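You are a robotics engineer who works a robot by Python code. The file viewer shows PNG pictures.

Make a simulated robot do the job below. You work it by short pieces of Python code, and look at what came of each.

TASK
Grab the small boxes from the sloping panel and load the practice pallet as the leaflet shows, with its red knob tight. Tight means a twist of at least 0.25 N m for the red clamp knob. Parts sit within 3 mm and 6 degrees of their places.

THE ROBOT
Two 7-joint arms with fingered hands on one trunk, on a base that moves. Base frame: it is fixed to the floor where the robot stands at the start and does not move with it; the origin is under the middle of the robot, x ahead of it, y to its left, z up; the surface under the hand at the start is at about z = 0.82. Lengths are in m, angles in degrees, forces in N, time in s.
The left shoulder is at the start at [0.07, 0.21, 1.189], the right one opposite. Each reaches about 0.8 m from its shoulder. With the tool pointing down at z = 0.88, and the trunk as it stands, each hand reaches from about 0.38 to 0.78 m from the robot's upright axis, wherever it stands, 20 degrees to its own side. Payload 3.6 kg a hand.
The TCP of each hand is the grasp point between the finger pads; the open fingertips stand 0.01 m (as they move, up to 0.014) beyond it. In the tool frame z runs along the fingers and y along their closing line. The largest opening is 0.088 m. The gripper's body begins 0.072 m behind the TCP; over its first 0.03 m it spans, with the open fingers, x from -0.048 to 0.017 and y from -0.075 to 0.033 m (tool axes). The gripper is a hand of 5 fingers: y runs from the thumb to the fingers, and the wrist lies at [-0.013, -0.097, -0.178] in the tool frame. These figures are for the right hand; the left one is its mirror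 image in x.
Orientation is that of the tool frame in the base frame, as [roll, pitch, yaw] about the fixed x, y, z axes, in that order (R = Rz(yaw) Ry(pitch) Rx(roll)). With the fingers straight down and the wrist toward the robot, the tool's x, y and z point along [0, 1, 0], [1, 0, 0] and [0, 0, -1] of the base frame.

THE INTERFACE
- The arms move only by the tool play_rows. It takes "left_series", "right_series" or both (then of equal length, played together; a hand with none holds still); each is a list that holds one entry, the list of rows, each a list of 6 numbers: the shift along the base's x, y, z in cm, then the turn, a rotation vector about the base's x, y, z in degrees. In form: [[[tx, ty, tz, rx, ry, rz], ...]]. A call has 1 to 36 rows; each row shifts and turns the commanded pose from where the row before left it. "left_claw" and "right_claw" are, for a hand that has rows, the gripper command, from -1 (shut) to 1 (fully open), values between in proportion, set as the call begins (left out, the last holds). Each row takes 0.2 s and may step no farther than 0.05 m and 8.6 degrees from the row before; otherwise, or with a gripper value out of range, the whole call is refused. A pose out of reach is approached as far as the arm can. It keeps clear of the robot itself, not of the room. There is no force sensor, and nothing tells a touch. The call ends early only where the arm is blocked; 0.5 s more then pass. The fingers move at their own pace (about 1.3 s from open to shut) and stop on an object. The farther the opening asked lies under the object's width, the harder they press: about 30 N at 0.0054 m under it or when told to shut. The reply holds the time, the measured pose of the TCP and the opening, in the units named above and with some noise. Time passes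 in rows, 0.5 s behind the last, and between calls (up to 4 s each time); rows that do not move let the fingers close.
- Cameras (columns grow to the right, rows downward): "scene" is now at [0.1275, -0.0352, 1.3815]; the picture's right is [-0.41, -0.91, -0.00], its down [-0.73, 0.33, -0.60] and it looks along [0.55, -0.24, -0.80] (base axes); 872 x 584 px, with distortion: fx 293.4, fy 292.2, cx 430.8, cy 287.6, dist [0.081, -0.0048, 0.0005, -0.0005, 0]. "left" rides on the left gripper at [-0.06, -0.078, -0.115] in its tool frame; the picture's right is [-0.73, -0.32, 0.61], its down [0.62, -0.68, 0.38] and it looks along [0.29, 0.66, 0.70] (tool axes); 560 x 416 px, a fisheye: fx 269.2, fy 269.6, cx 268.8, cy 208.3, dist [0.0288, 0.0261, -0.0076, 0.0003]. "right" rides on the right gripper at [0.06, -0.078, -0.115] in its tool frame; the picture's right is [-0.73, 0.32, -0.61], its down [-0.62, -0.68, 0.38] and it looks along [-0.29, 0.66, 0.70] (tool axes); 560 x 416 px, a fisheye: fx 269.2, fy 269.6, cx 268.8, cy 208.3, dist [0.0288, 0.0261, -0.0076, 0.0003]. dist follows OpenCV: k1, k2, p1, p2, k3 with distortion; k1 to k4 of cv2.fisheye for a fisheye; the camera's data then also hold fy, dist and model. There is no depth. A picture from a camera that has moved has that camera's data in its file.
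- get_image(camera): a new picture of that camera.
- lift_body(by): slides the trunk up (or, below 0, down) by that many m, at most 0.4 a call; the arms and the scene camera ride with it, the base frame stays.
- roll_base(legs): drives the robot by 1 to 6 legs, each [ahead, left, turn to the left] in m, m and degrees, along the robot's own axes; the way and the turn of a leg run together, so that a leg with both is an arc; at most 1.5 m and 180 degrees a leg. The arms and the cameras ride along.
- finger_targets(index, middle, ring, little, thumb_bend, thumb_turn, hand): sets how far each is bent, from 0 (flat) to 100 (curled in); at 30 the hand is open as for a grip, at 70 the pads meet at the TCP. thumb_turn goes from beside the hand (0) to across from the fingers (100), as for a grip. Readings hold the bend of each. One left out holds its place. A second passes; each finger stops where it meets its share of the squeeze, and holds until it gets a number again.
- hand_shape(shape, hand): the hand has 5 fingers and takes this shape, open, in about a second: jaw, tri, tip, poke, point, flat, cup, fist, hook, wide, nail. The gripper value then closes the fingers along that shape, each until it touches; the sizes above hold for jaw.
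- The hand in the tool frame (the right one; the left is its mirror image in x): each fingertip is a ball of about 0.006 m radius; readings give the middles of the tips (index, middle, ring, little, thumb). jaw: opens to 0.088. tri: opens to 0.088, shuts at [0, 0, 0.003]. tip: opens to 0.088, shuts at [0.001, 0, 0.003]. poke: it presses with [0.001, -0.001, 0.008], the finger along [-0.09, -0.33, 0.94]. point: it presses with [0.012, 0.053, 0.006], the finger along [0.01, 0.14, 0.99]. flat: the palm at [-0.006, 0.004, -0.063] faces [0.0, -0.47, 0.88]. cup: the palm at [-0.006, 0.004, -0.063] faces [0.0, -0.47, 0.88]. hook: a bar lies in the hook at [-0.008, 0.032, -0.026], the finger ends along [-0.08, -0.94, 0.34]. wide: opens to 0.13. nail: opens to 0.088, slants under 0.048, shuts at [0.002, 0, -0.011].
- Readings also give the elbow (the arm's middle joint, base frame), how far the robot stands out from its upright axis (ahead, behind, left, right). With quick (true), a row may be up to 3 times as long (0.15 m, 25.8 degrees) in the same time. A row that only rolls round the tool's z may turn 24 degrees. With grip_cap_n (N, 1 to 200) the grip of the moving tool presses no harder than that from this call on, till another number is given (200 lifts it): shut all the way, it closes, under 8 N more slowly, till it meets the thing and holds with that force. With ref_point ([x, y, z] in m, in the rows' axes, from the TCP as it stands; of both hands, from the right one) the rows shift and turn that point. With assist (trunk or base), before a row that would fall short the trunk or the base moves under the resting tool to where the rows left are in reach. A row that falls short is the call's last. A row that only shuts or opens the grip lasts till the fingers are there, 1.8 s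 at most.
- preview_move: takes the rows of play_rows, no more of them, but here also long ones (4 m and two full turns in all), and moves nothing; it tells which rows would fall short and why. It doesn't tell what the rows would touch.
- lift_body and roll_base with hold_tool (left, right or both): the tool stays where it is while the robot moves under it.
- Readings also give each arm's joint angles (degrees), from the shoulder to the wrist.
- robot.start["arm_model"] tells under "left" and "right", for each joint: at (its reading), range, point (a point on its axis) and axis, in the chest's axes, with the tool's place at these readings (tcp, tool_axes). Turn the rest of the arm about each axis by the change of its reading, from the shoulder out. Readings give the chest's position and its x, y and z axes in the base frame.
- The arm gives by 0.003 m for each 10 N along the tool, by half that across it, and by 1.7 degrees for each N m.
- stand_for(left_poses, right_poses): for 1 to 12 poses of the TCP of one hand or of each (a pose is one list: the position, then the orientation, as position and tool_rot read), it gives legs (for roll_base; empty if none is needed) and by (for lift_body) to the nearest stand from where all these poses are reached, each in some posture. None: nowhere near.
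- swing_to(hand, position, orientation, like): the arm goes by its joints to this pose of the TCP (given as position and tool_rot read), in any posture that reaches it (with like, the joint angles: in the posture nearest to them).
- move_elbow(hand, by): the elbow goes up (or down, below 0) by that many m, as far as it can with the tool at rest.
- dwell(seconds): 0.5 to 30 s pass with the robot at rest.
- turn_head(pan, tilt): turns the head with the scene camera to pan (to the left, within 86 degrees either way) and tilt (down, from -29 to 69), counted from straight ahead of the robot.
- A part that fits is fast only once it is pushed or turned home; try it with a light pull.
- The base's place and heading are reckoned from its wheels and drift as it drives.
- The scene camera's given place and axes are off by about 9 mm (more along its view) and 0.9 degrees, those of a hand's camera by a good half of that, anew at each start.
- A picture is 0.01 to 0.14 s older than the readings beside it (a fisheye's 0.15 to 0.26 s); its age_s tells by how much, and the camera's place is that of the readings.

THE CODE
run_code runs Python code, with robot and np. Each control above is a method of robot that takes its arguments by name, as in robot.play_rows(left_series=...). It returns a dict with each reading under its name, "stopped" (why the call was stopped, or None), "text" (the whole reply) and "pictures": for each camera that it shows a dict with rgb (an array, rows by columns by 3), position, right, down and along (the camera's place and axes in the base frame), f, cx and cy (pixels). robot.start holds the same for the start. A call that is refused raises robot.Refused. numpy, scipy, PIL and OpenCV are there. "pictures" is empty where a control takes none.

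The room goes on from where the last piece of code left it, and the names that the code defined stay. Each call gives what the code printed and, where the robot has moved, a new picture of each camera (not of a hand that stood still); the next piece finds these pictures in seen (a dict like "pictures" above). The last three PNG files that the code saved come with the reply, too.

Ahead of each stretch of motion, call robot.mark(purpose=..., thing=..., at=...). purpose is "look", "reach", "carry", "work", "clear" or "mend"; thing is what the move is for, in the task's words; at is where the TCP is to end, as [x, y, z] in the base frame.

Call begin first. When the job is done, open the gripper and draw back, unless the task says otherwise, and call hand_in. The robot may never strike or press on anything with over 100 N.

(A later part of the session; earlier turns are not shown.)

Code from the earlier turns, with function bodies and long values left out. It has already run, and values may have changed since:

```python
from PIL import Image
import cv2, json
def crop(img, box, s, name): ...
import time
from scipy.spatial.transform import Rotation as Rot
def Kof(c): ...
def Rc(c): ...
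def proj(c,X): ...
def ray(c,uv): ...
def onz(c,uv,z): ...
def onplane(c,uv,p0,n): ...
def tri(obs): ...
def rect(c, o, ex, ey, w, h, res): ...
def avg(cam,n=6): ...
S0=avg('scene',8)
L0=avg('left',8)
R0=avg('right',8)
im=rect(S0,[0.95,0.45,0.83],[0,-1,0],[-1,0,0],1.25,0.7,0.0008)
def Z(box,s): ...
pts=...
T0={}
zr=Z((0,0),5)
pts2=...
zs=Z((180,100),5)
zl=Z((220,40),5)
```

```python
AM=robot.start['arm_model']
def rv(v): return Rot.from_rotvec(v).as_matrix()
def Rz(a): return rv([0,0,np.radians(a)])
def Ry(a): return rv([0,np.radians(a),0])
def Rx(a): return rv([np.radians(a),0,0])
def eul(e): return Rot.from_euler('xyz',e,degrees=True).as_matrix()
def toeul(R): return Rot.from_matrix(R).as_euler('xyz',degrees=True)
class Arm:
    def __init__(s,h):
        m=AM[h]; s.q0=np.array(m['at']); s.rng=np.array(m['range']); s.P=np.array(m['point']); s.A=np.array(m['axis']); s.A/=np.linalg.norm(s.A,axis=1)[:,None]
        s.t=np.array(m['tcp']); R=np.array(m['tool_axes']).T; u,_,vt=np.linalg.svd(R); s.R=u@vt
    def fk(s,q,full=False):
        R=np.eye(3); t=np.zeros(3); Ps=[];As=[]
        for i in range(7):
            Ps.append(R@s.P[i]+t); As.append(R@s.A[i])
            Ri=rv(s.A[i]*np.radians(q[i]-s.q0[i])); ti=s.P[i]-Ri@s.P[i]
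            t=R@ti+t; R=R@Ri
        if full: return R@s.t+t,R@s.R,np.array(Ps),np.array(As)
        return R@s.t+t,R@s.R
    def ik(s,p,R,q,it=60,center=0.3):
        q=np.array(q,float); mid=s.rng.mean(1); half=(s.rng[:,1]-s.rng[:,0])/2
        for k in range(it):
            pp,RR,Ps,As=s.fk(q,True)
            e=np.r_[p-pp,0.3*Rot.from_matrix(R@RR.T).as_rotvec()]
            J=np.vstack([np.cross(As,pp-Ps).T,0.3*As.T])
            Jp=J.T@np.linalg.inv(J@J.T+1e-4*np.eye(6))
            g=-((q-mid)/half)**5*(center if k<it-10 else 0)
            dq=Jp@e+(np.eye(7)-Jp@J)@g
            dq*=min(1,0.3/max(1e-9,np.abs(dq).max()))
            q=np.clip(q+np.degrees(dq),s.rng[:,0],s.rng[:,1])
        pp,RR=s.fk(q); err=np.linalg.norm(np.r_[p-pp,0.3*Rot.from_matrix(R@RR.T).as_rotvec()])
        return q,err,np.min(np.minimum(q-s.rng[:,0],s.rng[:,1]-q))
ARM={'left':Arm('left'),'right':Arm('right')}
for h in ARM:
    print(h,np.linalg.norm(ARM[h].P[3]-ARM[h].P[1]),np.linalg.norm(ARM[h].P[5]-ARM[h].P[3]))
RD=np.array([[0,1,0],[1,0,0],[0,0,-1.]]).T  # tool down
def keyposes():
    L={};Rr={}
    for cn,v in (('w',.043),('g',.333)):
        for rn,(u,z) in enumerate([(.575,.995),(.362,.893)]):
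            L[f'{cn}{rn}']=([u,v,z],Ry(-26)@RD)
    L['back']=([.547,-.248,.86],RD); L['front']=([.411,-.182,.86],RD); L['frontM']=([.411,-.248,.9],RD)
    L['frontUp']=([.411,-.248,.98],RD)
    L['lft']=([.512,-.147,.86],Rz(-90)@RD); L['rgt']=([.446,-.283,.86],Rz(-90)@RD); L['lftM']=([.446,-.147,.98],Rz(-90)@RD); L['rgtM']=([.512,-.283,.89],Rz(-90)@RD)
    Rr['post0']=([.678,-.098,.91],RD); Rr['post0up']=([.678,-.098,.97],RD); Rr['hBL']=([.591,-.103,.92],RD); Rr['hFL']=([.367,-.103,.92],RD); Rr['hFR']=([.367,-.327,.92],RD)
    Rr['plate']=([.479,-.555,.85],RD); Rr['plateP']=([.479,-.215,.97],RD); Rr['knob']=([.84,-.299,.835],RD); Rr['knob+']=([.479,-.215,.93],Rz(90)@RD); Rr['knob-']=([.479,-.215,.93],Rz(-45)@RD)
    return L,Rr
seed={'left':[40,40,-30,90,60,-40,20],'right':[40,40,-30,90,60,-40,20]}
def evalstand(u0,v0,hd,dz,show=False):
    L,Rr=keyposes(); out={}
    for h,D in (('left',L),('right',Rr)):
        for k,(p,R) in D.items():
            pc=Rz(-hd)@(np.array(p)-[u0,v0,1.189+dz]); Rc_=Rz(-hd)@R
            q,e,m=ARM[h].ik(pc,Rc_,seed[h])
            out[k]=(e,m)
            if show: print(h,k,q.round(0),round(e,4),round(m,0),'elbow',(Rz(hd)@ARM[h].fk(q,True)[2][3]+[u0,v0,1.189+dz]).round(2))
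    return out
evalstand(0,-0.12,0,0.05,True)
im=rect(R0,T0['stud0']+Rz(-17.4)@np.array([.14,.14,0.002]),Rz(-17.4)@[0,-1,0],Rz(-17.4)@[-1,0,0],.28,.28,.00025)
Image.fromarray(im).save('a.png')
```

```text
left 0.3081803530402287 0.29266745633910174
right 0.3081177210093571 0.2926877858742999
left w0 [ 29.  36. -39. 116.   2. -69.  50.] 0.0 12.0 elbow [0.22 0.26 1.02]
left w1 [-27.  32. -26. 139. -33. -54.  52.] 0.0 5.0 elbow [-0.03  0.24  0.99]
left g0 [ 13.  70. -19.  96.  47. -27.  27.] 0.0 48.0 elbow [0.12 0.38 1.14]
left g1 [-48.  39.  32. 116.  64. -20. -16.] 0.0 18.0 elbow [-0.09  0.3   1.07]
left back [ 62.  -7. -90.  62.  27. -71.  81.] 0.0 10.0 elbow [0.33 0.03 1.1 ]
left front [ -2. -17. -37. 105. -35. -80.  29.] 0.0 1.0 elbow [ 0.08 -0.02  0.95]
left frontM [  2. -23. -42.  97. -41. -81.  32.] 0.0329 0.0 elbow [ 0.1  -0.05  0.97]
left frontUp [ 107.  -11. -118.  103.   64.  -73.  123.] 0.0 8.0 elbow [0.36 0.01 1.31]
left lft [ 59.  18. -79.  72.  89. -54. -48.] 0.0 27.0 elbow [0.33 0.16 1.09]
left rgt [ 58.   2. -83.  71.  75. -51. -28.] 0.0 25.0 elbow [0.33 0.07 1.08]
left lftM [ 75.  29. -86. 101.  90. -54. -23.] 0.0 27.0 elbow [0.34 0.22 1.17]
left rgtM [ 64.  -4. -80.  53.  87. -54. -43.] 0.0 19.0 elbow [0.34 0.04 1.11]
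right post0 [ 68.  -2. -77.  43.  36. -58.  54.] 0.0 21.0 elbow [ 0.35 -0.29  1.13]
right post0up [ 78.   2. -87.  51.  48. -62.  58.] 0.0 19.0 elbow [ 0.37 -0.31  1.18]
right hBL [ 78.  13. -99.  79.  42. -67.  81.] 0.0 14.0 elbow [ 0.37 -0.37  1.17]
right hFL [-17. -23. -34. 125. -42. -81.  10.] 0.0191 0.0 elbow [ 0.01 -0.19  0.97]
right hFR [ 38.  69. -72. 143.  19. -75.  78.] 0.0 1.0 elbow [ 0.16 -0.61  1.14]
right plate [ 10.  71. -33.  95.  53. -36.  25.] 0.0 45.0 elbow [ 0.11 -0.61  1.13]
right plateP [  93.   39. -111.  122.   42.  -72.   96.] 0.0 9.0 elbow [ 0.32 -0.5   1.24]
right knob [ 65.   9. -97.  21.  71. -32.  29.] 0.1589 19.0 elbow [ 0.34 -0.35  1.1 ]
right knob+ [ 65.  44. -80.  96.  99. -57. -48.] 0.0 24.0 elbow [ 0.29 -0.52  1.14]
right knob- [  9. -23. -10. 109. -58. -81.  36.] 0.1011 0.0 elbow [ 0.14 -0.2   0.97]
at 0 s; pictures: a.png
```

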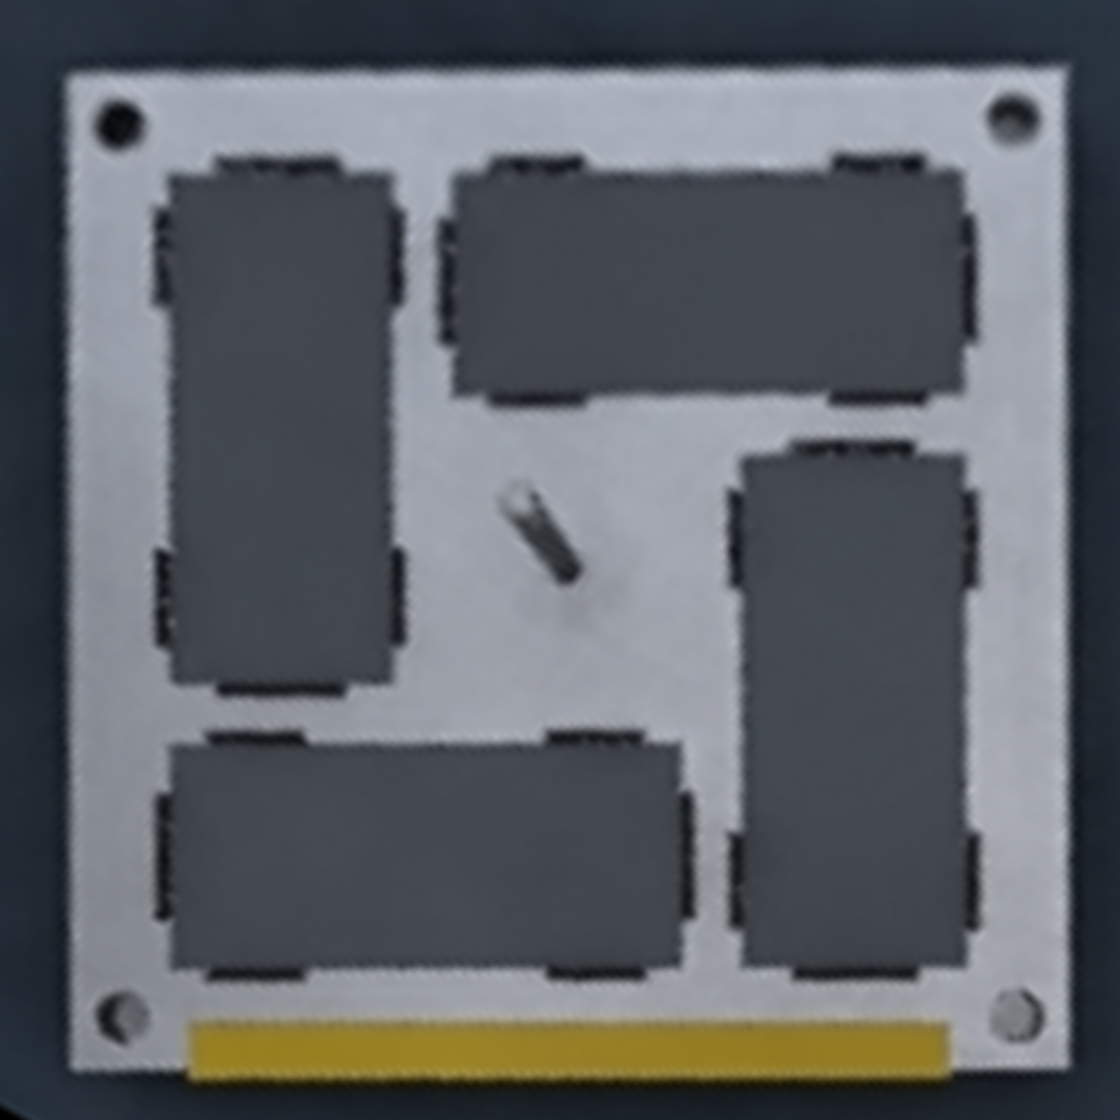

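```python
def rodr(a,t):
    K=np.array([[0,-a[2],a[1]],[a[2],0,-a[0]],[-a[1],a[0],0]]); return np.eye(3)+np.sin(t)*K+(1-np.cos(t))*K@K
def _fk(s,q,full=False):
    R=np.eye(3); t=np.zeros(3); Ps=[];As=[]
    for i in range(7):
        Ps.append(R@s.P[i]+t); As.append(R@s.A[i])
        Ri=rodr(s.A[i],np.radians(q[i]-s.q0[i])); ti=s.P[i]-Ri@s.P[i]
        t=R@ti+t; R=R@Ri
    if full: return R@s.t+t,R@s.R,np.array(Ps),np.array(As)
    return R@s.t+t,R@s.R
Arm.fk=_fk
def keyposes():
    L={};Rr={}
    for cn,v in (('w',.043),('g',.333)):
        for rn,(u,z) in enumerate([(.575,.995),(.362,.893)]):
            L[f'{cn}{rn}']=([u,v,z],Ry(-26)@RD)
    L['back']=([.551,-.25,.86],RD); L['frontM']=([.407,-.25,.88],RD)
    L['frontUp']=([.407,-.25,.98],RD)
    L['lftM']=([.444,-.143,.98],Rz(-90)@RD); L['rgtM']=([.514,-.287,.88],Rz(-90)@RD)
    Y=Rz(25)@RD
    Rr['post0']=([.678,-.098,.91],Y); Rr['hFL']=([.367,-.103,.92],Rz(50)@RD); Rr['hFR']=([.367,-.327,.92],Y)
    Rr['plate']=([.479,-.555,.85],Y); Rr['plateP']=([.479,-.215,.97],Y); 
    return L,Rr
seed={'left':[70,20,-90,90,60,-60,50],'right':[70,20,-90,90,60,-60,50]}
t0=time.time()
res=[]
for u0 in (0,-.04,-.08):
  for v0 in (-.12,-.2,-.28):
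    for hd in (0,):
      for dz in (0.0,.1):
        o=evalstand(u0,v0,hd,dz)
        print(u0,v0,hd,dz,' '.join(f"{k}:{m:.0f}" if e<.002 else f"{k}:X{e*1000:.0f}" for k,(e,m) in o.items()))
print(time.time()-t0)
```

```text
0 -0.12 0 0.0 w0:11 w1:X33 g0:45 g1:21 back:11 frontM:5 frontUp:11 lftM:25 rgtM:20 post0:29 hFL:13 hFR:0 plate:49 plateP:19
0 -0.12 0 0.1 w0:19 w1:15 g0:53 g1:17 back:12 frontM:1 frontUp:5 lftM:28 rgtM:11 post0:20 hFL:21 hFR:11 plate:53 plateP:22
0 -0.2 0 0.0 w0:23 w1:X31 g0:60 g1:19 back:12 frontM:5 frontUp:11 lftM:23 rgtM:25 post0:9 hFL:19 hFR:X6 plate:41 plateP:18
0 -0.2 0 0.1 w0:30 w1:15 g0:52 g1:X36 back:15 frontM:0 frontUp:5 lftM:27 rgtM:28 post0:X33 hFL:18 hFR:11 plate:54 plateP:18
0 -0.28 0 0.0 w0:29 w1:3 g0:49 g1:42 back:13 frontM:3 frontUp:10 lftM:20 rgtM:25 post0:X84 hFL:19 hFR:4 plate:33 plateP:18
0 -0.28 0 0.1 w0:37 w1:20 g0:49 g1:1 back:16 frontM:X8 frontUp:3 lftM:25 rgtM:27 post0:X112 hFL:18 hFR:8 plate:46 plateP:16
-0.04 -0.12 0 0.0 w0:16 w1:2 g0:54 g1:25 back:13 frontM:7 frontUp:11 lftM:23 rgtM:11 post0:X3 hFL:20 hFR:8 plate:43 plateP:21
-0.04 -0.12 0 0.1 w0:23 w1:19 g0:63 g1:21 back:3 frontM:3 frontUp:7 lftM:27 rgtM:X50 post0:X46 hFL:25 hFR:18 plate:46 plateP:24
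-0.04 -0.2 0 0.0 w0:26 w1:2 g0:60 g1:16 back:15 frontM:7 frontUp:12 lftM:21 rgtM:22 post0:X44 hFL:22 hFR:7 plate:45 plateP:20
-0.04 -0.2 0 0.1 w0:34 w1:19 g0:42 g1:X38 back:21 frontM:3 frontUp:7 lftM:25 rgtM:20 post0:X85 hFL:22 hFR:18 plate:55 plateP:21
-0.04 -0.28 0 0.0 w0:38 w1:7 g0:42 g1:47 back:16 frontM:6 frontUp:10 lftM:18 rgtM:21 post0:X114 hFL:22 hFR:11 plate:40 plateP:20
-0.04 -0.28 0 0.1 w0:46 w1:24 g0:31 g1:X2 back:21 frontM:3 frontUp:6 lftM:23 rgtM:24 post0:X141 hFL:22 hFR:13 plate:51 plateP:19
-0.08 -0.12 0 0.0 w0:21 w1:8 g0:56 g1:30 back:5 frontM:8 frontUp:11 lftM:20 rgtM:X31 post0:X58 hFL:25 hFR:16 plate:37 plateP:23
-0.08 -0.12 0 0.1 w0:28 w1:24 g0:68 g1:27 back:X61 frontM:7 frontUp:8 lftM:24 rgtM:X62 post0:X101 hFL:28 hFR:26 plate:40 plateP:27
-0.08 -0.2 0 0.0 w0:30 w1:8 g0:54 g1:9 back:18 frontM:9 frontUp:12 lftM:18 rgtM:17 post0:X92 hFL:24 hFR:15 plate:41 plateP:22
-0.08 -0.2 0 0.1 w0:38 w1:24 g0:43 g1:X46 back:16 frontM:7 frontUp:9 lftM:23 rgtM:X23 post0:X135 hFL:26 hFR:25 plate:50 plateP:24
-0.08 -0.28 0 0.0 w0:40 w1:13 g0:24 g1:52 back:19 frontM:9 frontUp:12 lftM:15 rgtM:17 post0:X144 hFL:24 hFR:16 plate:39 plateP:21
-0.08 -0.28 0 0.1 w0:49 w1:29 g0:X30 g1:X36 back:27 frontM:8 frontUp:9 lftM:20 rgtM:18 post0:X177 hFL:25 hFR:18 plate:50 plateP:22
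11.00539255142212
at 0 s; pictures: none, as the robot has not moved
```

```python
for hd in (10,17.5,25):
  for u0 in (0,-.03):
    for v0 in (-.16,-.22,-.28):
      for dz in (0.03,):
        o=evalstand(u0,v0,hd,dz)
        print(u0,v0,hd,dz,' '.join(f"{k}:{m:.0f}" if e<.002 else f"{k}:X{e*1000:.0f}" for k,(e,m) in o.items()))
print(S0['position'])
```

```text
0 -0.16 10 0.03 w0:21 w1:6 g0:61 g1:24 back:10 frontM:4 frontUp:10 lftM:24 rgtM:8 post0:29 hFL:12 hFR:X41 plate:45 plateP:15
0 -0.22 10 0.03 w0:29 w1:7 g0:57 g1:19 back:14 frontM:5 frontUp:11 lftM:22 rgtM:20 post0:27 hFL:15 hFR:X37 plate:36 plateP:14
0 -0.28 10 0.03 w0:38 w1:11 g0:43 g1:57 back:16 frontM:5 frontUp:11 lftM:20 rgtM:22 post0:X3 hFL:16 hFR:X5 plate:30 plateP:14
-0.03 -0.16 10 0.03 w0:24 w1:10 g0:59 g1:33 back:5 frontM:6 frontUp:11 lftM:22 rgtM:X67 post0:32 hFL:17 hFR:1 plate:51 plateP:18
-0.03 -0.22 10 0.03 w0:31 w1:11 g0:53 g1:X85 back:18 frontM:7 frontUp:12 lftM:20 rgtM:13 post0:15 hFL:18 hFR:1 plate:42 plateP:16
-0.03 -0.28 10 0.03 w0:40 w1:15 g0:34 g1:61 back:18 frontM:7 frontUp:12 lftM:18 rgtM:19 post0:X39 hFL:18 hFR:4 plate:36 plateP:16
0 -0.16 17.5 0.03 w0:23 w1:10 g0:57 g1:37 back:X25 frontM:4 frontUp:4 lftM:22 rgtM:X122 post0:28 hFL:6 hFR:X79 plate:42 plateP:10
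0 -0.22 17.5 0.03 w0:31 w1:11 g0:52 g1:49 back:11 frontM:6 frontUp:12 lftM:21 rgtM:6 post0:27 hFL:12 hFR:X82 plate:34 plateP:11
0 -0.28 17.5 0.03 w0:38 w1:14 g0:36 g1:64 back:18 frontM:7 frontUp:13 lftM:18 rgtM:17 post0:28 hFL:14 hFR:X50 plate:27 plateP:12
-0.03 -0.16 17.5 0.03 w0:27 w1:14 g0:56 g1:41 back:X105 frontM:6 frontUp:5 lftM:20 rgtM:X214 post0:30 hFL:11 hFR:X28 plate:43 plateP:16
-0.03 -0.22 17.5 0.03 w0:33 w1:15 g0:48 g1:53 back:6 frontM:8 frontUp:12 lftM:18 rgtM:X77 post0:30 hFL:15 hFR:X32 plate:39 plateP:14
-0.03 -0.28 17.5 0.03 w0:41 w1:19 g0:X6 g1:62 back:17 frontM:9 frontUp:14 lftM:16 rgtM:7 post0:13 hFL:16 hFR:X7 plate:33 plateP:14
0 -0.16 25 0.03 w0:27 w1:14 g0:55 g1:41 back:X149 frontM:1 frontUp:X12 lftM:20 rgtM:X278 post0:27 hFL:1 hFR:X109 plate:39 plateP:5
0 -0.22 25 0.03 w0:33 w1:15 g0:47 g1:53 back:X8 frontM:6 frontUp:8 lftM:18 rgtM:X151 post0:26 hFL:9 hFR:X128 plate:33 plateP:9
0 -0.28 25 0.03 w0:40 w1:19 g0:X7 g1:54 back:11 frontM:8 frontUp:14 lftM:16 rgtM:1 post0:26 hFL:11 hFR:X97 plate:25 plateP:8
-0.03 -0.16 25 0.03 w0:30 w1:19 g0:52 g1:46 back:X146 frontM:1 frontUp:X13 lftM:17 rgtM:X263 post0:29 hFL:5 hFR:X58 plate:41 plateP:11
-0.03 -0.22 25 0.03 w0:36 w1:20 g0:30 g1:49 back:X96 frontM:8 frontUp:9 lftM:16 rgtM:X207 post0:28 hFL:13 hFR:X73 plate:38 plateP:12
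-0.03 -0.28 25 0.03 w0:43 w1:24 g0:X44 g1:52 back:4 frontM:10 frontUp:14 lftM:13 rgtM:X151 post0:29 hFL:14 hFR:X51 plate:30 plateP:11
[ 0.1275 -0.0352  1.3815]
at 0 s; pictures: none, as the robot has not moved
```

```python
im=S0['rgb'].astype(float); im=(255*(im/255)**0.55).astype(np.uint8)
crop(im,(200,360,720,584),3,'a.png')
im=R0['rgb'].astype(float); im=(255*(im/255)**0.55).astype(np.uint8)
crop(im,(0,216,280,416),4,'b.png')
for uv in [(460,467),(410,490),(345,555),(580,425),(330,462),(300,470),(610,405)]:
    print(uv,[ (Rz(17.4)@onz(S0,uv,z)[0]).round(2) for z in (0,.2,.3)])
```

```text
(460, 467) [array([ 0.27, -0.13,  0.  ]), array([ 0.25, -0.11,  0.2 ]), array([ 0.24, -0.1 ,  0.3 ])]
(410, 490) [array([0.22, 0.07, 0.  ]), array([0.2 , 0.06, 0.2 ]), array([0.2 , 0.06, 0.3 ])]
(345, 555) [array([0.07, 0.3 , 0.  ]), array([0.08, 0.26, 0.2 ]), array([0.09, 0.24, 0.3 ])]
(580, 425) [array([ 0.36, -0.66,  0.  ]), array([ 0.33, -0.56,  0.2 ]), array([ 0.31, -0.51,  0.3 ])]
(330, 462) [array([0.35, 0.38, 0.  ]), array([0.31, 0.33, 0.2 ]), array([0.3, 0.3, 0.3])]
(300, 470) [array([0.34, 0.49, 0.  ]), array([0.31, 0.42, 0.2 ]), array([0.29, 0.39, 0.3 ])]
(610, 405) [array([ 0.43, -0.82,  0.  ]), array([ 0.39, -0.7 ,  0.2 ]), array([ 0.36, -0.64,  0.3 ])]
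at 0 s; pictures: a.png, b.png
```

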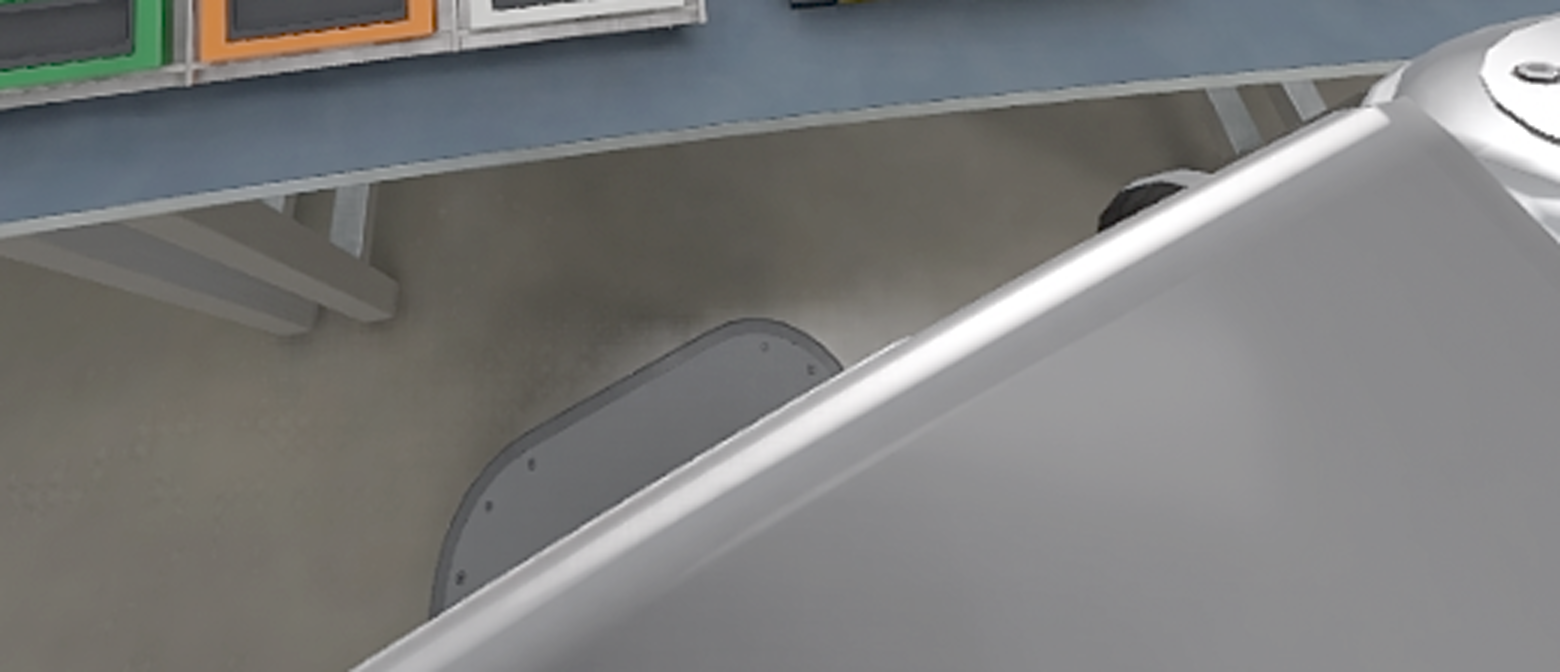

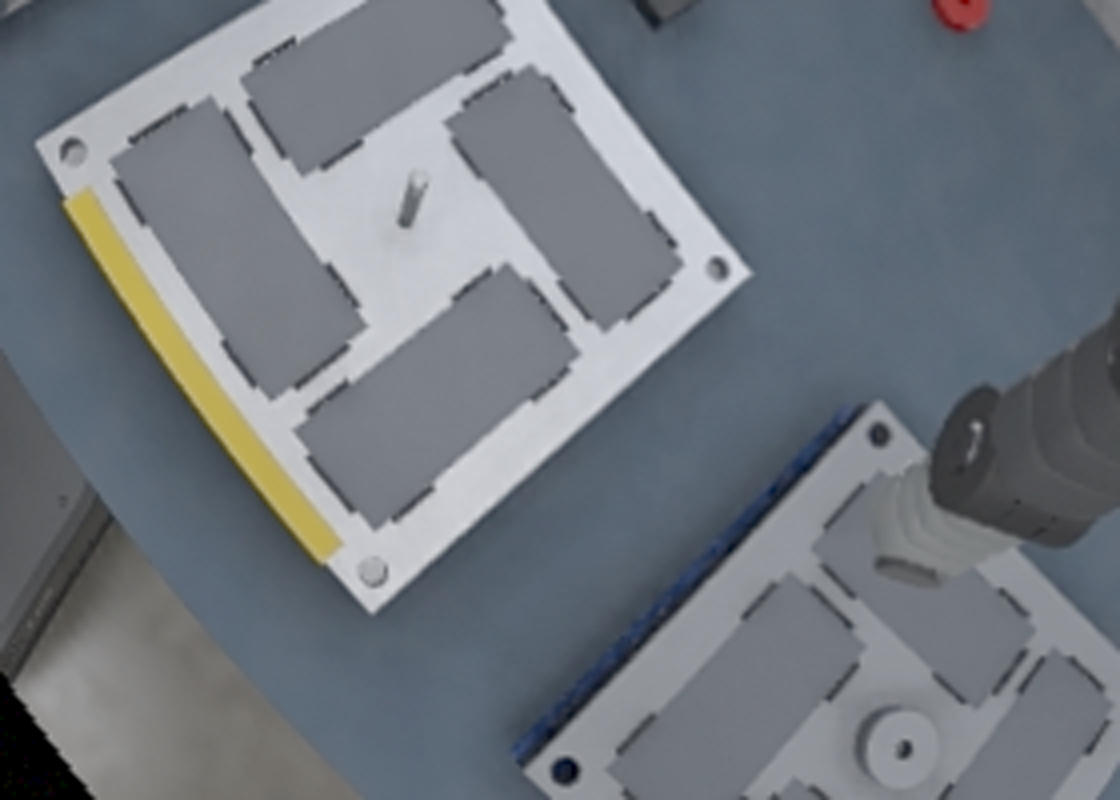

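```python
LOG=[]
def keep(r):
    global last
    last=r; LOG.append({k:v for k,v in r.items() if k!='pictures'}); return r
th=np.radians(-9.4); d=(Rz(-17.4)@np.array([-.025,-.22,0]))[:2]
V=np.array([[np.sin(th)/th,-(1-np.cos(th))/th],[(1-np.cos(th))/th,np.sin(th)/th]])
leg=np.linalg.solve(V,d); print(leg,d)
pe=Rz(-9.4)@np.array(robot.start['right_position'])+np.r_[d,0]
robot.mark(purpose='reach',thing='blue corner posts (a stand that reaches panel, pallet and plates)',at=[float(x) for x in pe])
r=keep(robot.roll_base(legs=[[float(leg[0]),float(leg[1]),-9.4]])); print(r['text'])
r=keep(robot.turn_head(pan=-8,tilt=50)); print(r['stopped'],r['head pan, tilt'])
```

```text
[-0.0728 -0.2094] [-0.0896 -0.2025]
time: 1.9
left_position: [0.4432, -0.274, 1.2538]
left_tool_rot: [-179.8, 0.1, 80.5]
left_width: 0.0877
left_shape: jaw
left_bend: [30.0, 30.0, 30.0, 30.0, 30.0, 97.0]
left_fingertips: [[-0.0053, 0.0492, 0.002], [0.0094, 0.0502, 0.0026], [0.0225, 0.0498, 0.0002], [0.0357, 0.0475, -0.0161], [-0.0001, -0.0501, 0.0013]]
left_joint angles: [131.6, 18.6, -101.0, 86.0, 95.1, -80.8, 66.7]
left_elbow: [0.2527, 0.0255, 1.3856]
right_position: [0.1989, -0.6902, 1.2667]
right_tool_rot: [-179.8, 0.1, 80.5]
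right_width: 0.0878
right_shape: jaw
right_bend: [30.0, 30.0, 30.0, 30.0, 30.0, 97.0]
right_fingertips: [[0.0053, 0.0492, 0.0021], [-0.0084, 0.0508, 0.0027], [-0.0226, 0.0498, -0.0003], [-0.0364, 0.0476, -0.0164], [0.0005, -0.0499, 0.001]]
right_joint angles: [40.3, 114.0, -6.0, 107.8, 112.3, -80.8, 14.0]
right_elbow: [-0.1561, -0.6881, 1.3019]
trunk travel left (down, up): [-0.725, 0.215]
robot x, y, heading: [-0.092, -0.2025, -9.5]
stands out: [0.602, 0.267, 0.35, 0.56]
chest position: [-0.0851, -0.2006, 1.1893]
chest axes: [[0.9861, -0.1659, -0.0031], [0.1659, 0.9861, -0.0012], [0.0032, 0.0007, 1.0]]
head pan, tilt: [-24.0, 53.0]
None [-8.1, 50.1]
at 3 s; pictures: scene, right, left
```

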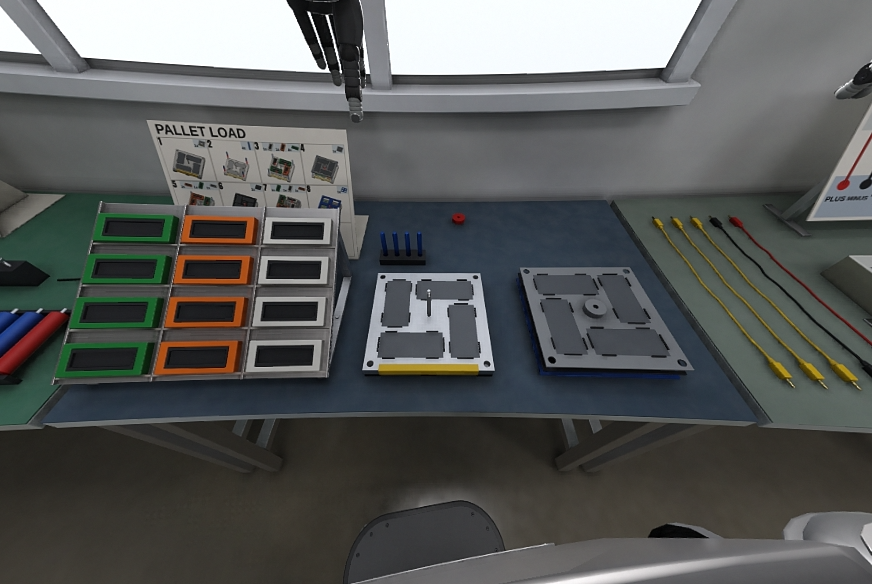

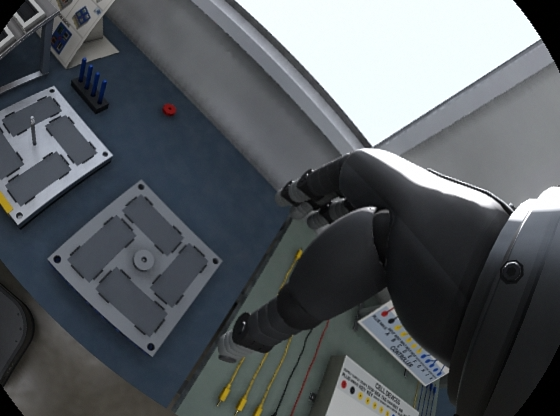

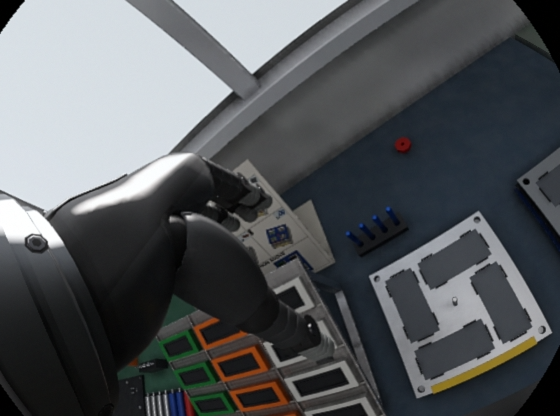

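```python
import pickle, os
PICS=[]
def snap(cam,tag,n=4):
    c=avg(cam,n); c['cam']=cam; c['tag']=tag; c['id']=len(PICS); PICS.append(c)
    pickle.dump(c,open(f'pic_{c["id"]:03d}.pkl','wb')); return c
for c,cam in ((S0,'scene'),(L0,'left'),(R0,'right')):
    c['cam']=cam; c['tag']='start'; c['id']=len(PICS); PICS.append(c)
S1=snap('scene','stand',8); L1=snap('left','stand',8); R1=snap('right','stand',8)
def mount(c,r,h):
    Rt=eul(r[h+'_tool_rot']); return Rt.T@(c['position']-r[h+'_position']), Rc(c)@Rt
for h,a,b in (('left',L0,L1),('right',R0,R1)):
    print(mount(a,robot.start,h)); print(mount(b,last,h)); print(mount(seen[h],last,h))
print(robot.get_image(camera='left').keys())
print(last['text'])
```

```text
(array([-0.0583, -0.0779, -0.1149]), array([[-0.7251, -0.3246,  0.6073],
       [ 0.6253, -0.6798,  0.3833],
       [ 0.2885,  0.6577,  0.6959]]))
(array([-0.0607, -0.079 , -0.1138]), array([[-0.7262, -0.3225,  0.6071],
       [ 0.623 , -0.682 ,  0.383 ],
       [ 0.2906,  0.6564,  0.6962]]))
(array([-0.0607, -0.079 , -0.1138]), array([[-0.7262, -0.3225,  0.6071],
       [ 0.623 , -0.682 ,  0.383 ],
       [ 0.2906,  0.6564,  0.6962]]))
(array([ 0.0596, -0.0764, -0.1148]), array([[-0.7265,  0.3223, -0.6069],
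       [-0.6229, -0.6819,  0.3834],
       [-0.2903,  0.6566,  0.6961]]))
(array([ 0.0605, -0.079 , -0.1157]), array([[-0.726 ,  0.3232, -0.6071],
       [-0.6237, -0.6812,  0.3832],
       [-0.2897,  0.6568,  0.6961]]))
(array([ 0.0605, -0.079 , -0.1157]), array([[-0.726 ,  0.3232, -0.6071],
       [-0.6237, -0.6812,  0.3832],
       [-0.2897,  0.6568,  0.6961]]))
dict_keys(['stopped', 'text', 'taken', 'pictures'])
time: 3.1
left_position: [0.4426, -0.2761, 1.2547]
left_tool_rot: [-179.9, -0.1, 80.4]
left_width: 0.0877
left_shape: jaw
left_bend: [30.0, 30.0, 30.0, 30.0, 30.0, 97.0]
left_fingertips: [[-0.0053, 0.0492, 0.002], [0.0094, 0.0502, 0.0026], [0.0225, 0.0498, 0.0002], [0.0357, 0.0475, -0.0161], [-0.0001, -0.0501, 0.0013]]
left_joint angles: [131.6, 18.5, -101.0, 86.1, 95.1, -80.9, 66.8]
left_elbow: [0.2527, 0.0255, 1.3856]
right_position: [0.1962, -0.6933, 1.2649]
right_tool_rot: [-179.9, -0.1, 80.5]
right_width: 0.0878
right_shape: jaw
right_bend: [30.0, 30.0, 30.0, 30.0, 30.0, 97.0]
right_fingertips: [[0.0053, 0.0492, 0.0021], [-0.0084, 0.0508, 0.0027], [-0.0226, 0.0498, -0.0003], [-0.0364, 0.0476, -0.0164], [0.0005, -0.0499, 0.001]]
right_joint angles: [40.6, 113.9, -6.3, 107.7, 112.3, -80.9, 13.8]
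right_elbow: [-0.1581, -0.6881, 1.2989]
trunk travel left (down, up): [-0.725, 0.215]
robot x, y, heading: [-0.0921, -0.2026, -9.6]
stands out: [0.6, 0.267, 0.347, 0.563]
chest position: [-0.0879, -0.2036, 1.188]
chest axes: [[0.9861, -0.1659, -0.002], [0.1659, 0.9861, 0.0012], [0.0017, -0.0015, 1.0]]
head pan, tilt: [-8.1, 50.1]
at 3 s; pictures: none, as the robot has not moved
```

```python
YAW=-17.4; F=Rz(YAW)            # table frame -> base frame
def B(p): return F@np.array(p,float)
def Tb(p): return np.array(p,float)@F
def orth(R):
    u,_,vt=np.linalg.svd(R); return u@vt
MR={'right':orth(np.array([[-0.7260,0.3231,-0.6071],[-0.6237,-0.6813,0.3832],[-0.2897,0.6568,0.6961]]))}
MR['left']=orth(np.array([[-0.7260,-0.3231,0.6071],[0.6237,-0.6813,0.3832],[0.2897,0.6568,0.6961]]))
MP={'right':np.array([.06,-.078,-.115]),'left':np.array([-.06,-.078,-.115])}
def toolof(c):
    h=c['cam']; Rt=Rc(c).T@MR[h]; return c['position']-Rt@MP[h],Rt
def pose(h):
    c=robot.get_image(camera=h)['pictures'][h]; c['cam']=h; p,R=toolof(c); return F.T@p,F.T@R   # table frame
def camat(h,p,R):
    c=dict(L1 if h=='left' else R1); Rb=F@R; M=MR[h]@Rb.T
    c.update(position=B(p)+Rb@MP[h],right=M[0],down=M[1],along=M[2]); return c
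def TR(yaw=0,pitch=0,roll=0): return Rz(yaw)@Ry(pitch)@Rx(roll)@RD
def ypr(R): return Rot.from_matrix(R@RD.T).as_euler('ZYX',degrees=True)
def dense(way,rad=0.03,N=1500):
    # polyline through poses, corners rounded; returns positions, rotations
    P=np.array([w[0] for w in way],float); Rs=[w[1] for w in way]
    dr=[Rot.from_matrix(Rs[i+1]@Rs[i].T).as_rotvec() for i in range(len(way)-1)]
    Ls=np.array([max(np.linalg.norm(P[i+1]-P[i]),np.linalg.norm(dr[i])*0.3,1e-5) for i in range(len(dr))]); S=np.r_[0,np.cumsum(Ls)]
    s=np.linspace(0,S[-1],N); W=np.clip((s[:,None]-S[None,:-1])/Ls[None,:],0,1)
    for i in range(1,len(way)-1):
        r=way[i][2] if len(way[i])>2 else rad
        r0=min(r,Ls[i-1]*(0.5 if i>1 else 0.9)); r1=min(r,Ls[i]*(0.5 if i<len(way)-2 else 0.9))
        if r<=0: continue
        m=(s>S[i]-r0)&(s<S[i]+r1); t=(s[m]-(S[i]-r0))/(r0+r1)
        W[m,i-1]=1-(1-t)**2*r0/Ls[i-1]; W[m,i]=t**2*r1/Ls[i]
    return W,P,Rs,dr,S[-1]
def at(Wrow,P,Rs,dr):
    p=P[0]+Wrow@np.diff(P,axis=0); R=Rs[0]
    for w,d in zip(Wrow,dr): R=rv(w*d)@R
    return p,R
def path(way,n=None,vmax=0.04,rad=0.03,ease=(0.3,0.35)):
    W,P,Rs,dr,L=dense(way,rad)
    t=np.linspace(0,1,2001); v=np.minimum(1,np.minimum(np.sin(np.pi/2*np.clip(t/ease[0],0,1)),np.sin(np.pi/2*np.clip((1-t)/ease[1],0,1))))
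    cs=np.cumsum(v); cs=(cs-cs[0])/(cs[-1]-cs[0])
    if n is None: n=max(2,int(np.ceil(L/(vmax*v.mean()))))
    out=[]
    for k in range(n+1):
        f=np.interp(k/n,t,cs)*(len(W)-1); i=min(int(f),len(W)-2); out.append(at(W[i]+(f-i)*(W[i+1]-W[i]),P,Rs,dr))
    return out
def rows(ps):
    return [[float(x) for x in np.r_[100*B(b[0]-a[0]),np.degrees(B(Rot.from_matrix(b[1]@a[1].T).as_rotvec()))]] for a,b in zip(ps[:-1],ps[1:])]
def series(**ps):
    n=max(len(p) for p in ps.values())
    return {h+'_series':[rows(p+[p[-1]]*(n-len(p)))] for h,p in ps.items()}
def prev(**ps):
    r=robot.preview_move(**series(**ps)); print('preview:',r['text'][:600]); return r
def show(h):
    p,R=pose(h); print(h,p.round(4),ypr(R).round(2),'q',last[h+'_joint angles'],'w',last[h+'_width'],'elbow',Tb(last[h+'_elbow']).round(3)); return p,R
def mark(purpose,thing,p): robot.mark(purpose=purpose,thing=thing,at=[float(x) for x in B(p)])
def play(extra={},**ps):
    r=keep(robot.play_rows(**series(**ps),**extra))
    if r['stopped']: print('STOPPED',r['stopped'])
    return r
def draw(c,lines,col=(255,0,0),s=2,im=None):
    if im is None: im=cv2.resize(c['rgb'],None,fx=s,fy=s,interpolation=cv2.INTER_CUBIC)
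    for l in lines:
        l=np.array(l,float); pts=np.vstack([np.linspace(a,b,8) for a,b in zip(l[:-1],l[1:])])
        uv=(proj(c,pts@F.T)+.5)*s-.5; cv2.polylines(im,[np.round(uv*16).astype(np.int32)],False,col,1,cv2.LINE_AA,4)
    return im
show('left'); show('right')
leaf=[[.8176,-.027,1.09],[.8176,.39,1.09],[.662,.39,.82],[.662,-.027,.82],[.8176,-.027,1.09]]
pan=[[.627,-.03,1.02],[.627,.41,1.02]]
ims=[]
for p,R in [([.63,.30,1.10],TR(15,0)),([.61,.33,1.10],TR(10,10)),([.62,.30,1.10],TR(30,0)),([.63,.33,1.11],TR(0,0,-15))]:
    c=camat('left',p,R); print(Tb(c['position'])); ims.append(draw(c,[leaf,pan],s=1))
Image.fromarray(np.vstack([np.hstack(ims[:2]),np.hstack(ims[2:])])).save('a.png')
```

```text
left [ 0.5039 -0.1319  1.2535] [7.86 0.11 0.11] q [131.6, 18.5, -101.0, 86.1, 95.1, -80.9, 66.8] w 0.0877 elbow [0.234 0.1   1.386]
right [ 0.3935 -0.6025  1.2656] [7.9 0.1 0.1] q [40.6, 113.9, -6.3, 107.7, 112.3, -80.9, 13.8] w 0.0878 elbow [ 0.055 -0.704  1.299]
[0.5702 0.2219 1.215 ]
[0.5644 0.261  1.2268]
[0.5825 0.209  1.215 ]
[0.552  0.3018 1.2366]
at 3 s; pictures: a.png
```

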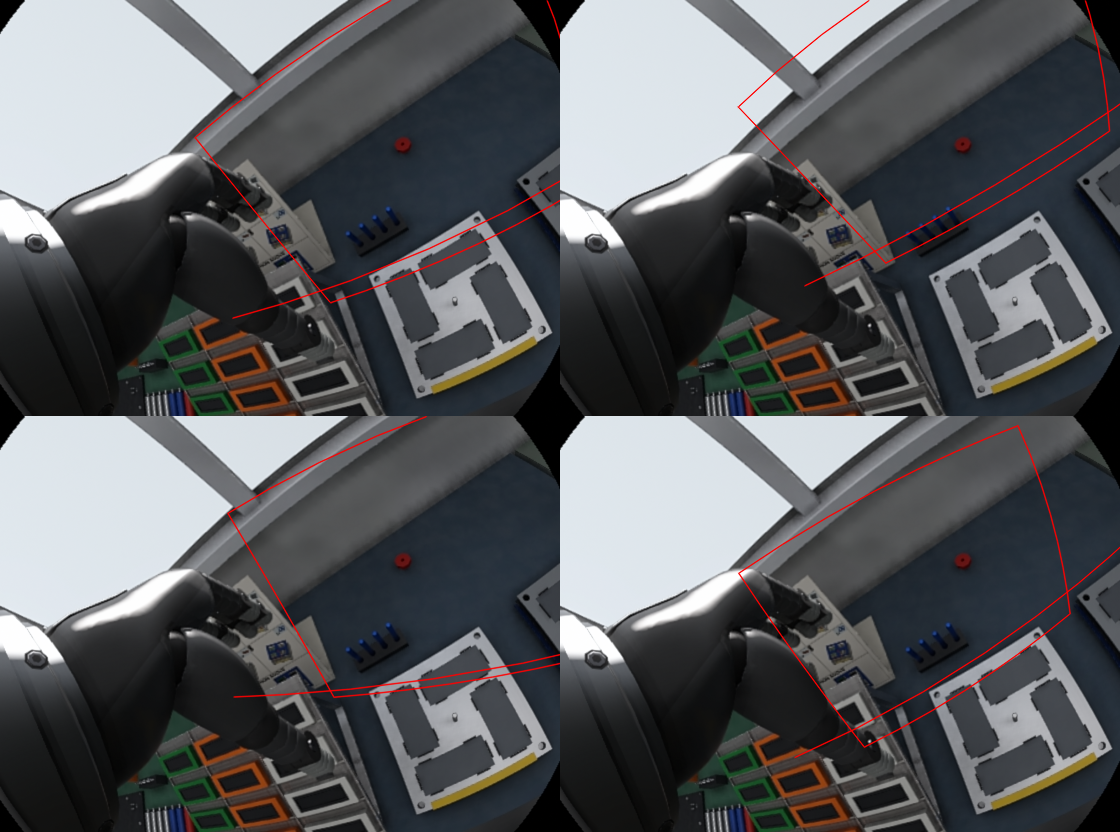

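```python
def claw(w): return float(np.clip(2*w/0.088-1,-1,1))
pl=path([pose('left'),([.56,.15,1.19],TR(7,-1,-2)),([.64,.31,1.095],TR(5,-2,-6))],n=18,rad=.15)
pr=path([pose('right'),([.50,-.29,1.05],TR(20))],n=18)
r=prev(left=pl,right=pr)
```

```text
preview: left hand would fall short: row 16, 17, 18 (row 16: the arm is stretched; short by 0.011 m and 0.0 degrees; no clear posture reaches the last pose from here; it does with the base 0.1 m ahead and 0.0 to the left; it does with the tool turned by [16.0, -25.0, 3.0] degrees about the base axes; with assist the robot looks for a place from which the rows are in reach)
left fingertips at the last pose, as now bent (base frame): [[0.75, 0.089, 1.097], [0.754, 0.103, 1.095], [0.757, 0.117, 1.096], [0.757, 0.131, 1.111], [0.654, 0.116, 1.094]]
right fingertips at the last pose, as now bent (base frame
at 3 s; pictures: scene
```

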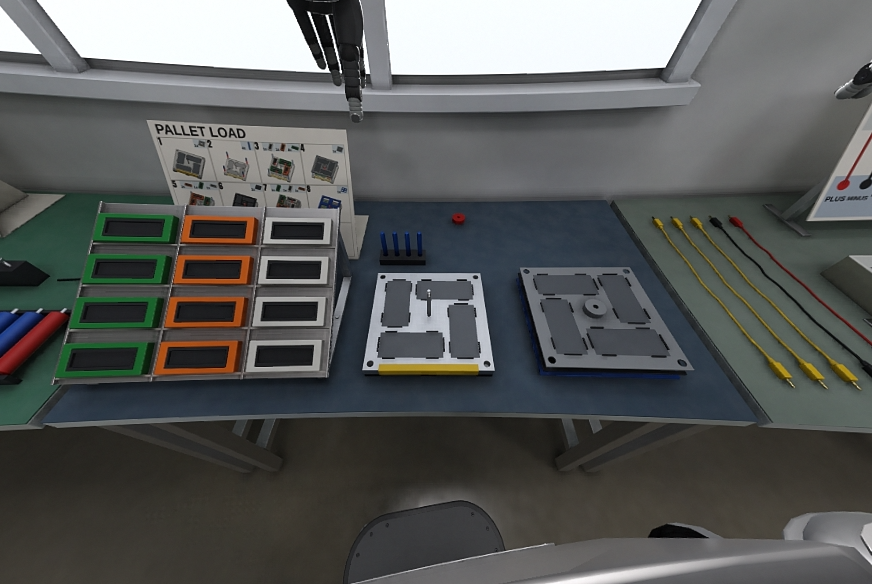

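```python
def prev(**ps):
    r=robot.preview_move(**series(**ps)); t=[l for l in r['text'].split('\n') if 'fingertips at the last' not in l]
    ok='fall short' not in r['text'] or 'no row' in r['text'].lower()
    print('preview:',' | '.join(t)[:700]); return ok
pl=path([pose('left'),([.56,.13,1.19],TR(9,-3,-1)),([.635,.275,1.10],TR(10,-8,-2))],n=18,rad=.15)
if prev(left=pl,right=pr):
    mark('reach','blue corner post',pr[-1][0])
    r=keep(robot.hand_shape(shape='tri',hand='right')); print(r['right_fingertips'],r['right_bend'])
    mark('look','leaflet (left hand); the right hand heads for the posts',pl[-1][0])
    r=play(dict(right_claw=claw(0.04)),left=pl,right=pr); print(r['right_fingertips'],r['right_bend'])
    show('left'); show('right')
```

```text
preview: every row is in reach
[[0.0071, 0.0481, 0.0012], [-0.0074, 0.0501, 0.0032], [-0.0212, -0.0061, -0.0431], [-0.031, -0.0066, -0.0467], [0.0005, -0.0499, 0.001]] [31.0, 30.0, 92.0, 92.0, 30.0, 97.0]
[[0.0074, 0.026, 0.0036], [-0.0063, 0.0261, 0.0037], [-0.0214, -0.0058, -0.0456], [-0.0319, -0.0072, -0.0518], [0.0002, -0.0271, 0.0019]] [52.0, 52.0, 95.0, 96.0, 54.0, 100.0]
left [0.6326 0.2753 1.1028] [ 9.83 -7.76 -1.92] q [107.9, 43.4, -111.8, 48.9, 102.8, -46.7, 6.8] w 0.0877 elbow [0.219 0.219 1.252]
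right [ 0.4987 -0.2901  1.05  ] [19.75  0.08  0.03] q [-44.3, 140.1, 42.6, 120.6, 73.9, -44.0, 73.5] w 0.0392 elbow [ 0.285 -0.574  1.352]
at 9 s; pictures: scene, right, left
```

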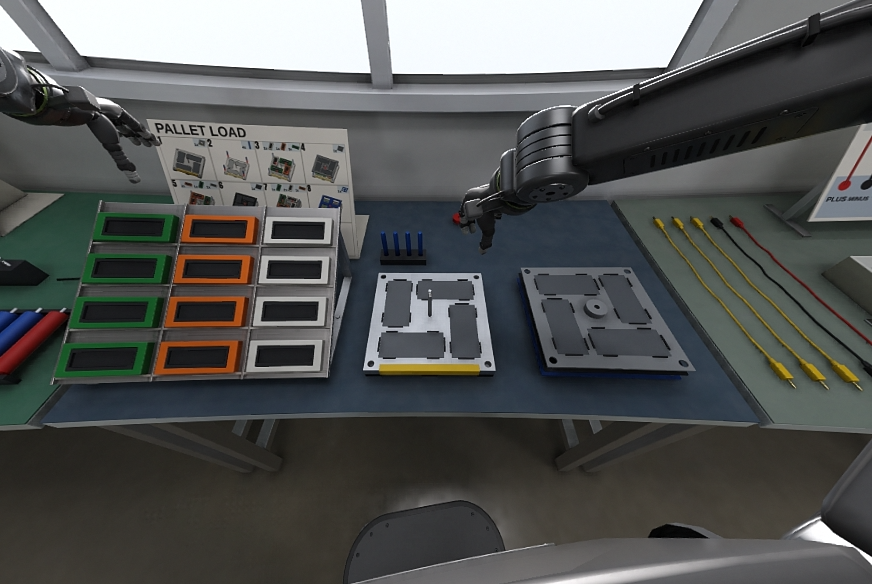

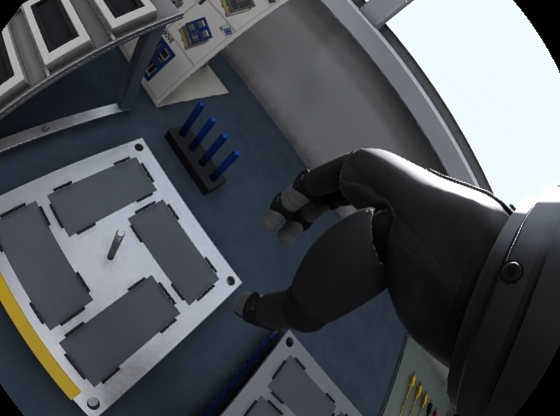

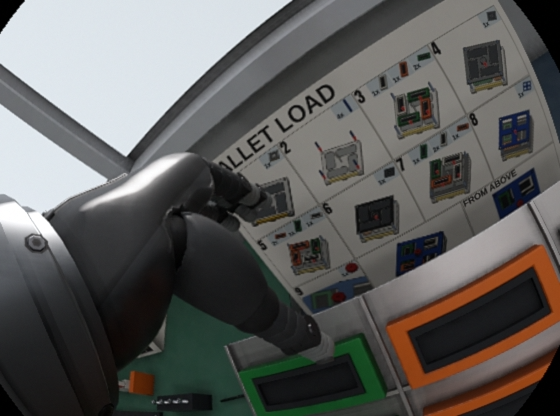

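```python
S2=snap('scene','look',8); L2=snap('left','leaflet',10); R2=snap('right','over pallet',8)
o=B([.8176+.003,.40,1.095]); ex=B([0,-1,0]); ey=B([-.5,0,-.866])
im=rect(L2,o,ex,ey,.45,.33,.0003)
im=np.clip(im.astype(float)*1.5,0,255).astype(np.uint8)
Image.fromarray(im).save('a.png')
im=rect(R2,o,ex,ey,.45,.33,.0004)
im=np.clip(im.astype(float)*1.7,0,255).astype(np.uint8)
Image.fromarray(im).save('b.png')
crop(R2['rgb'],(0,80,320,416),4,'c.png')
```

```text
at 9 s; pictures: a.png, b.png, c.png
```

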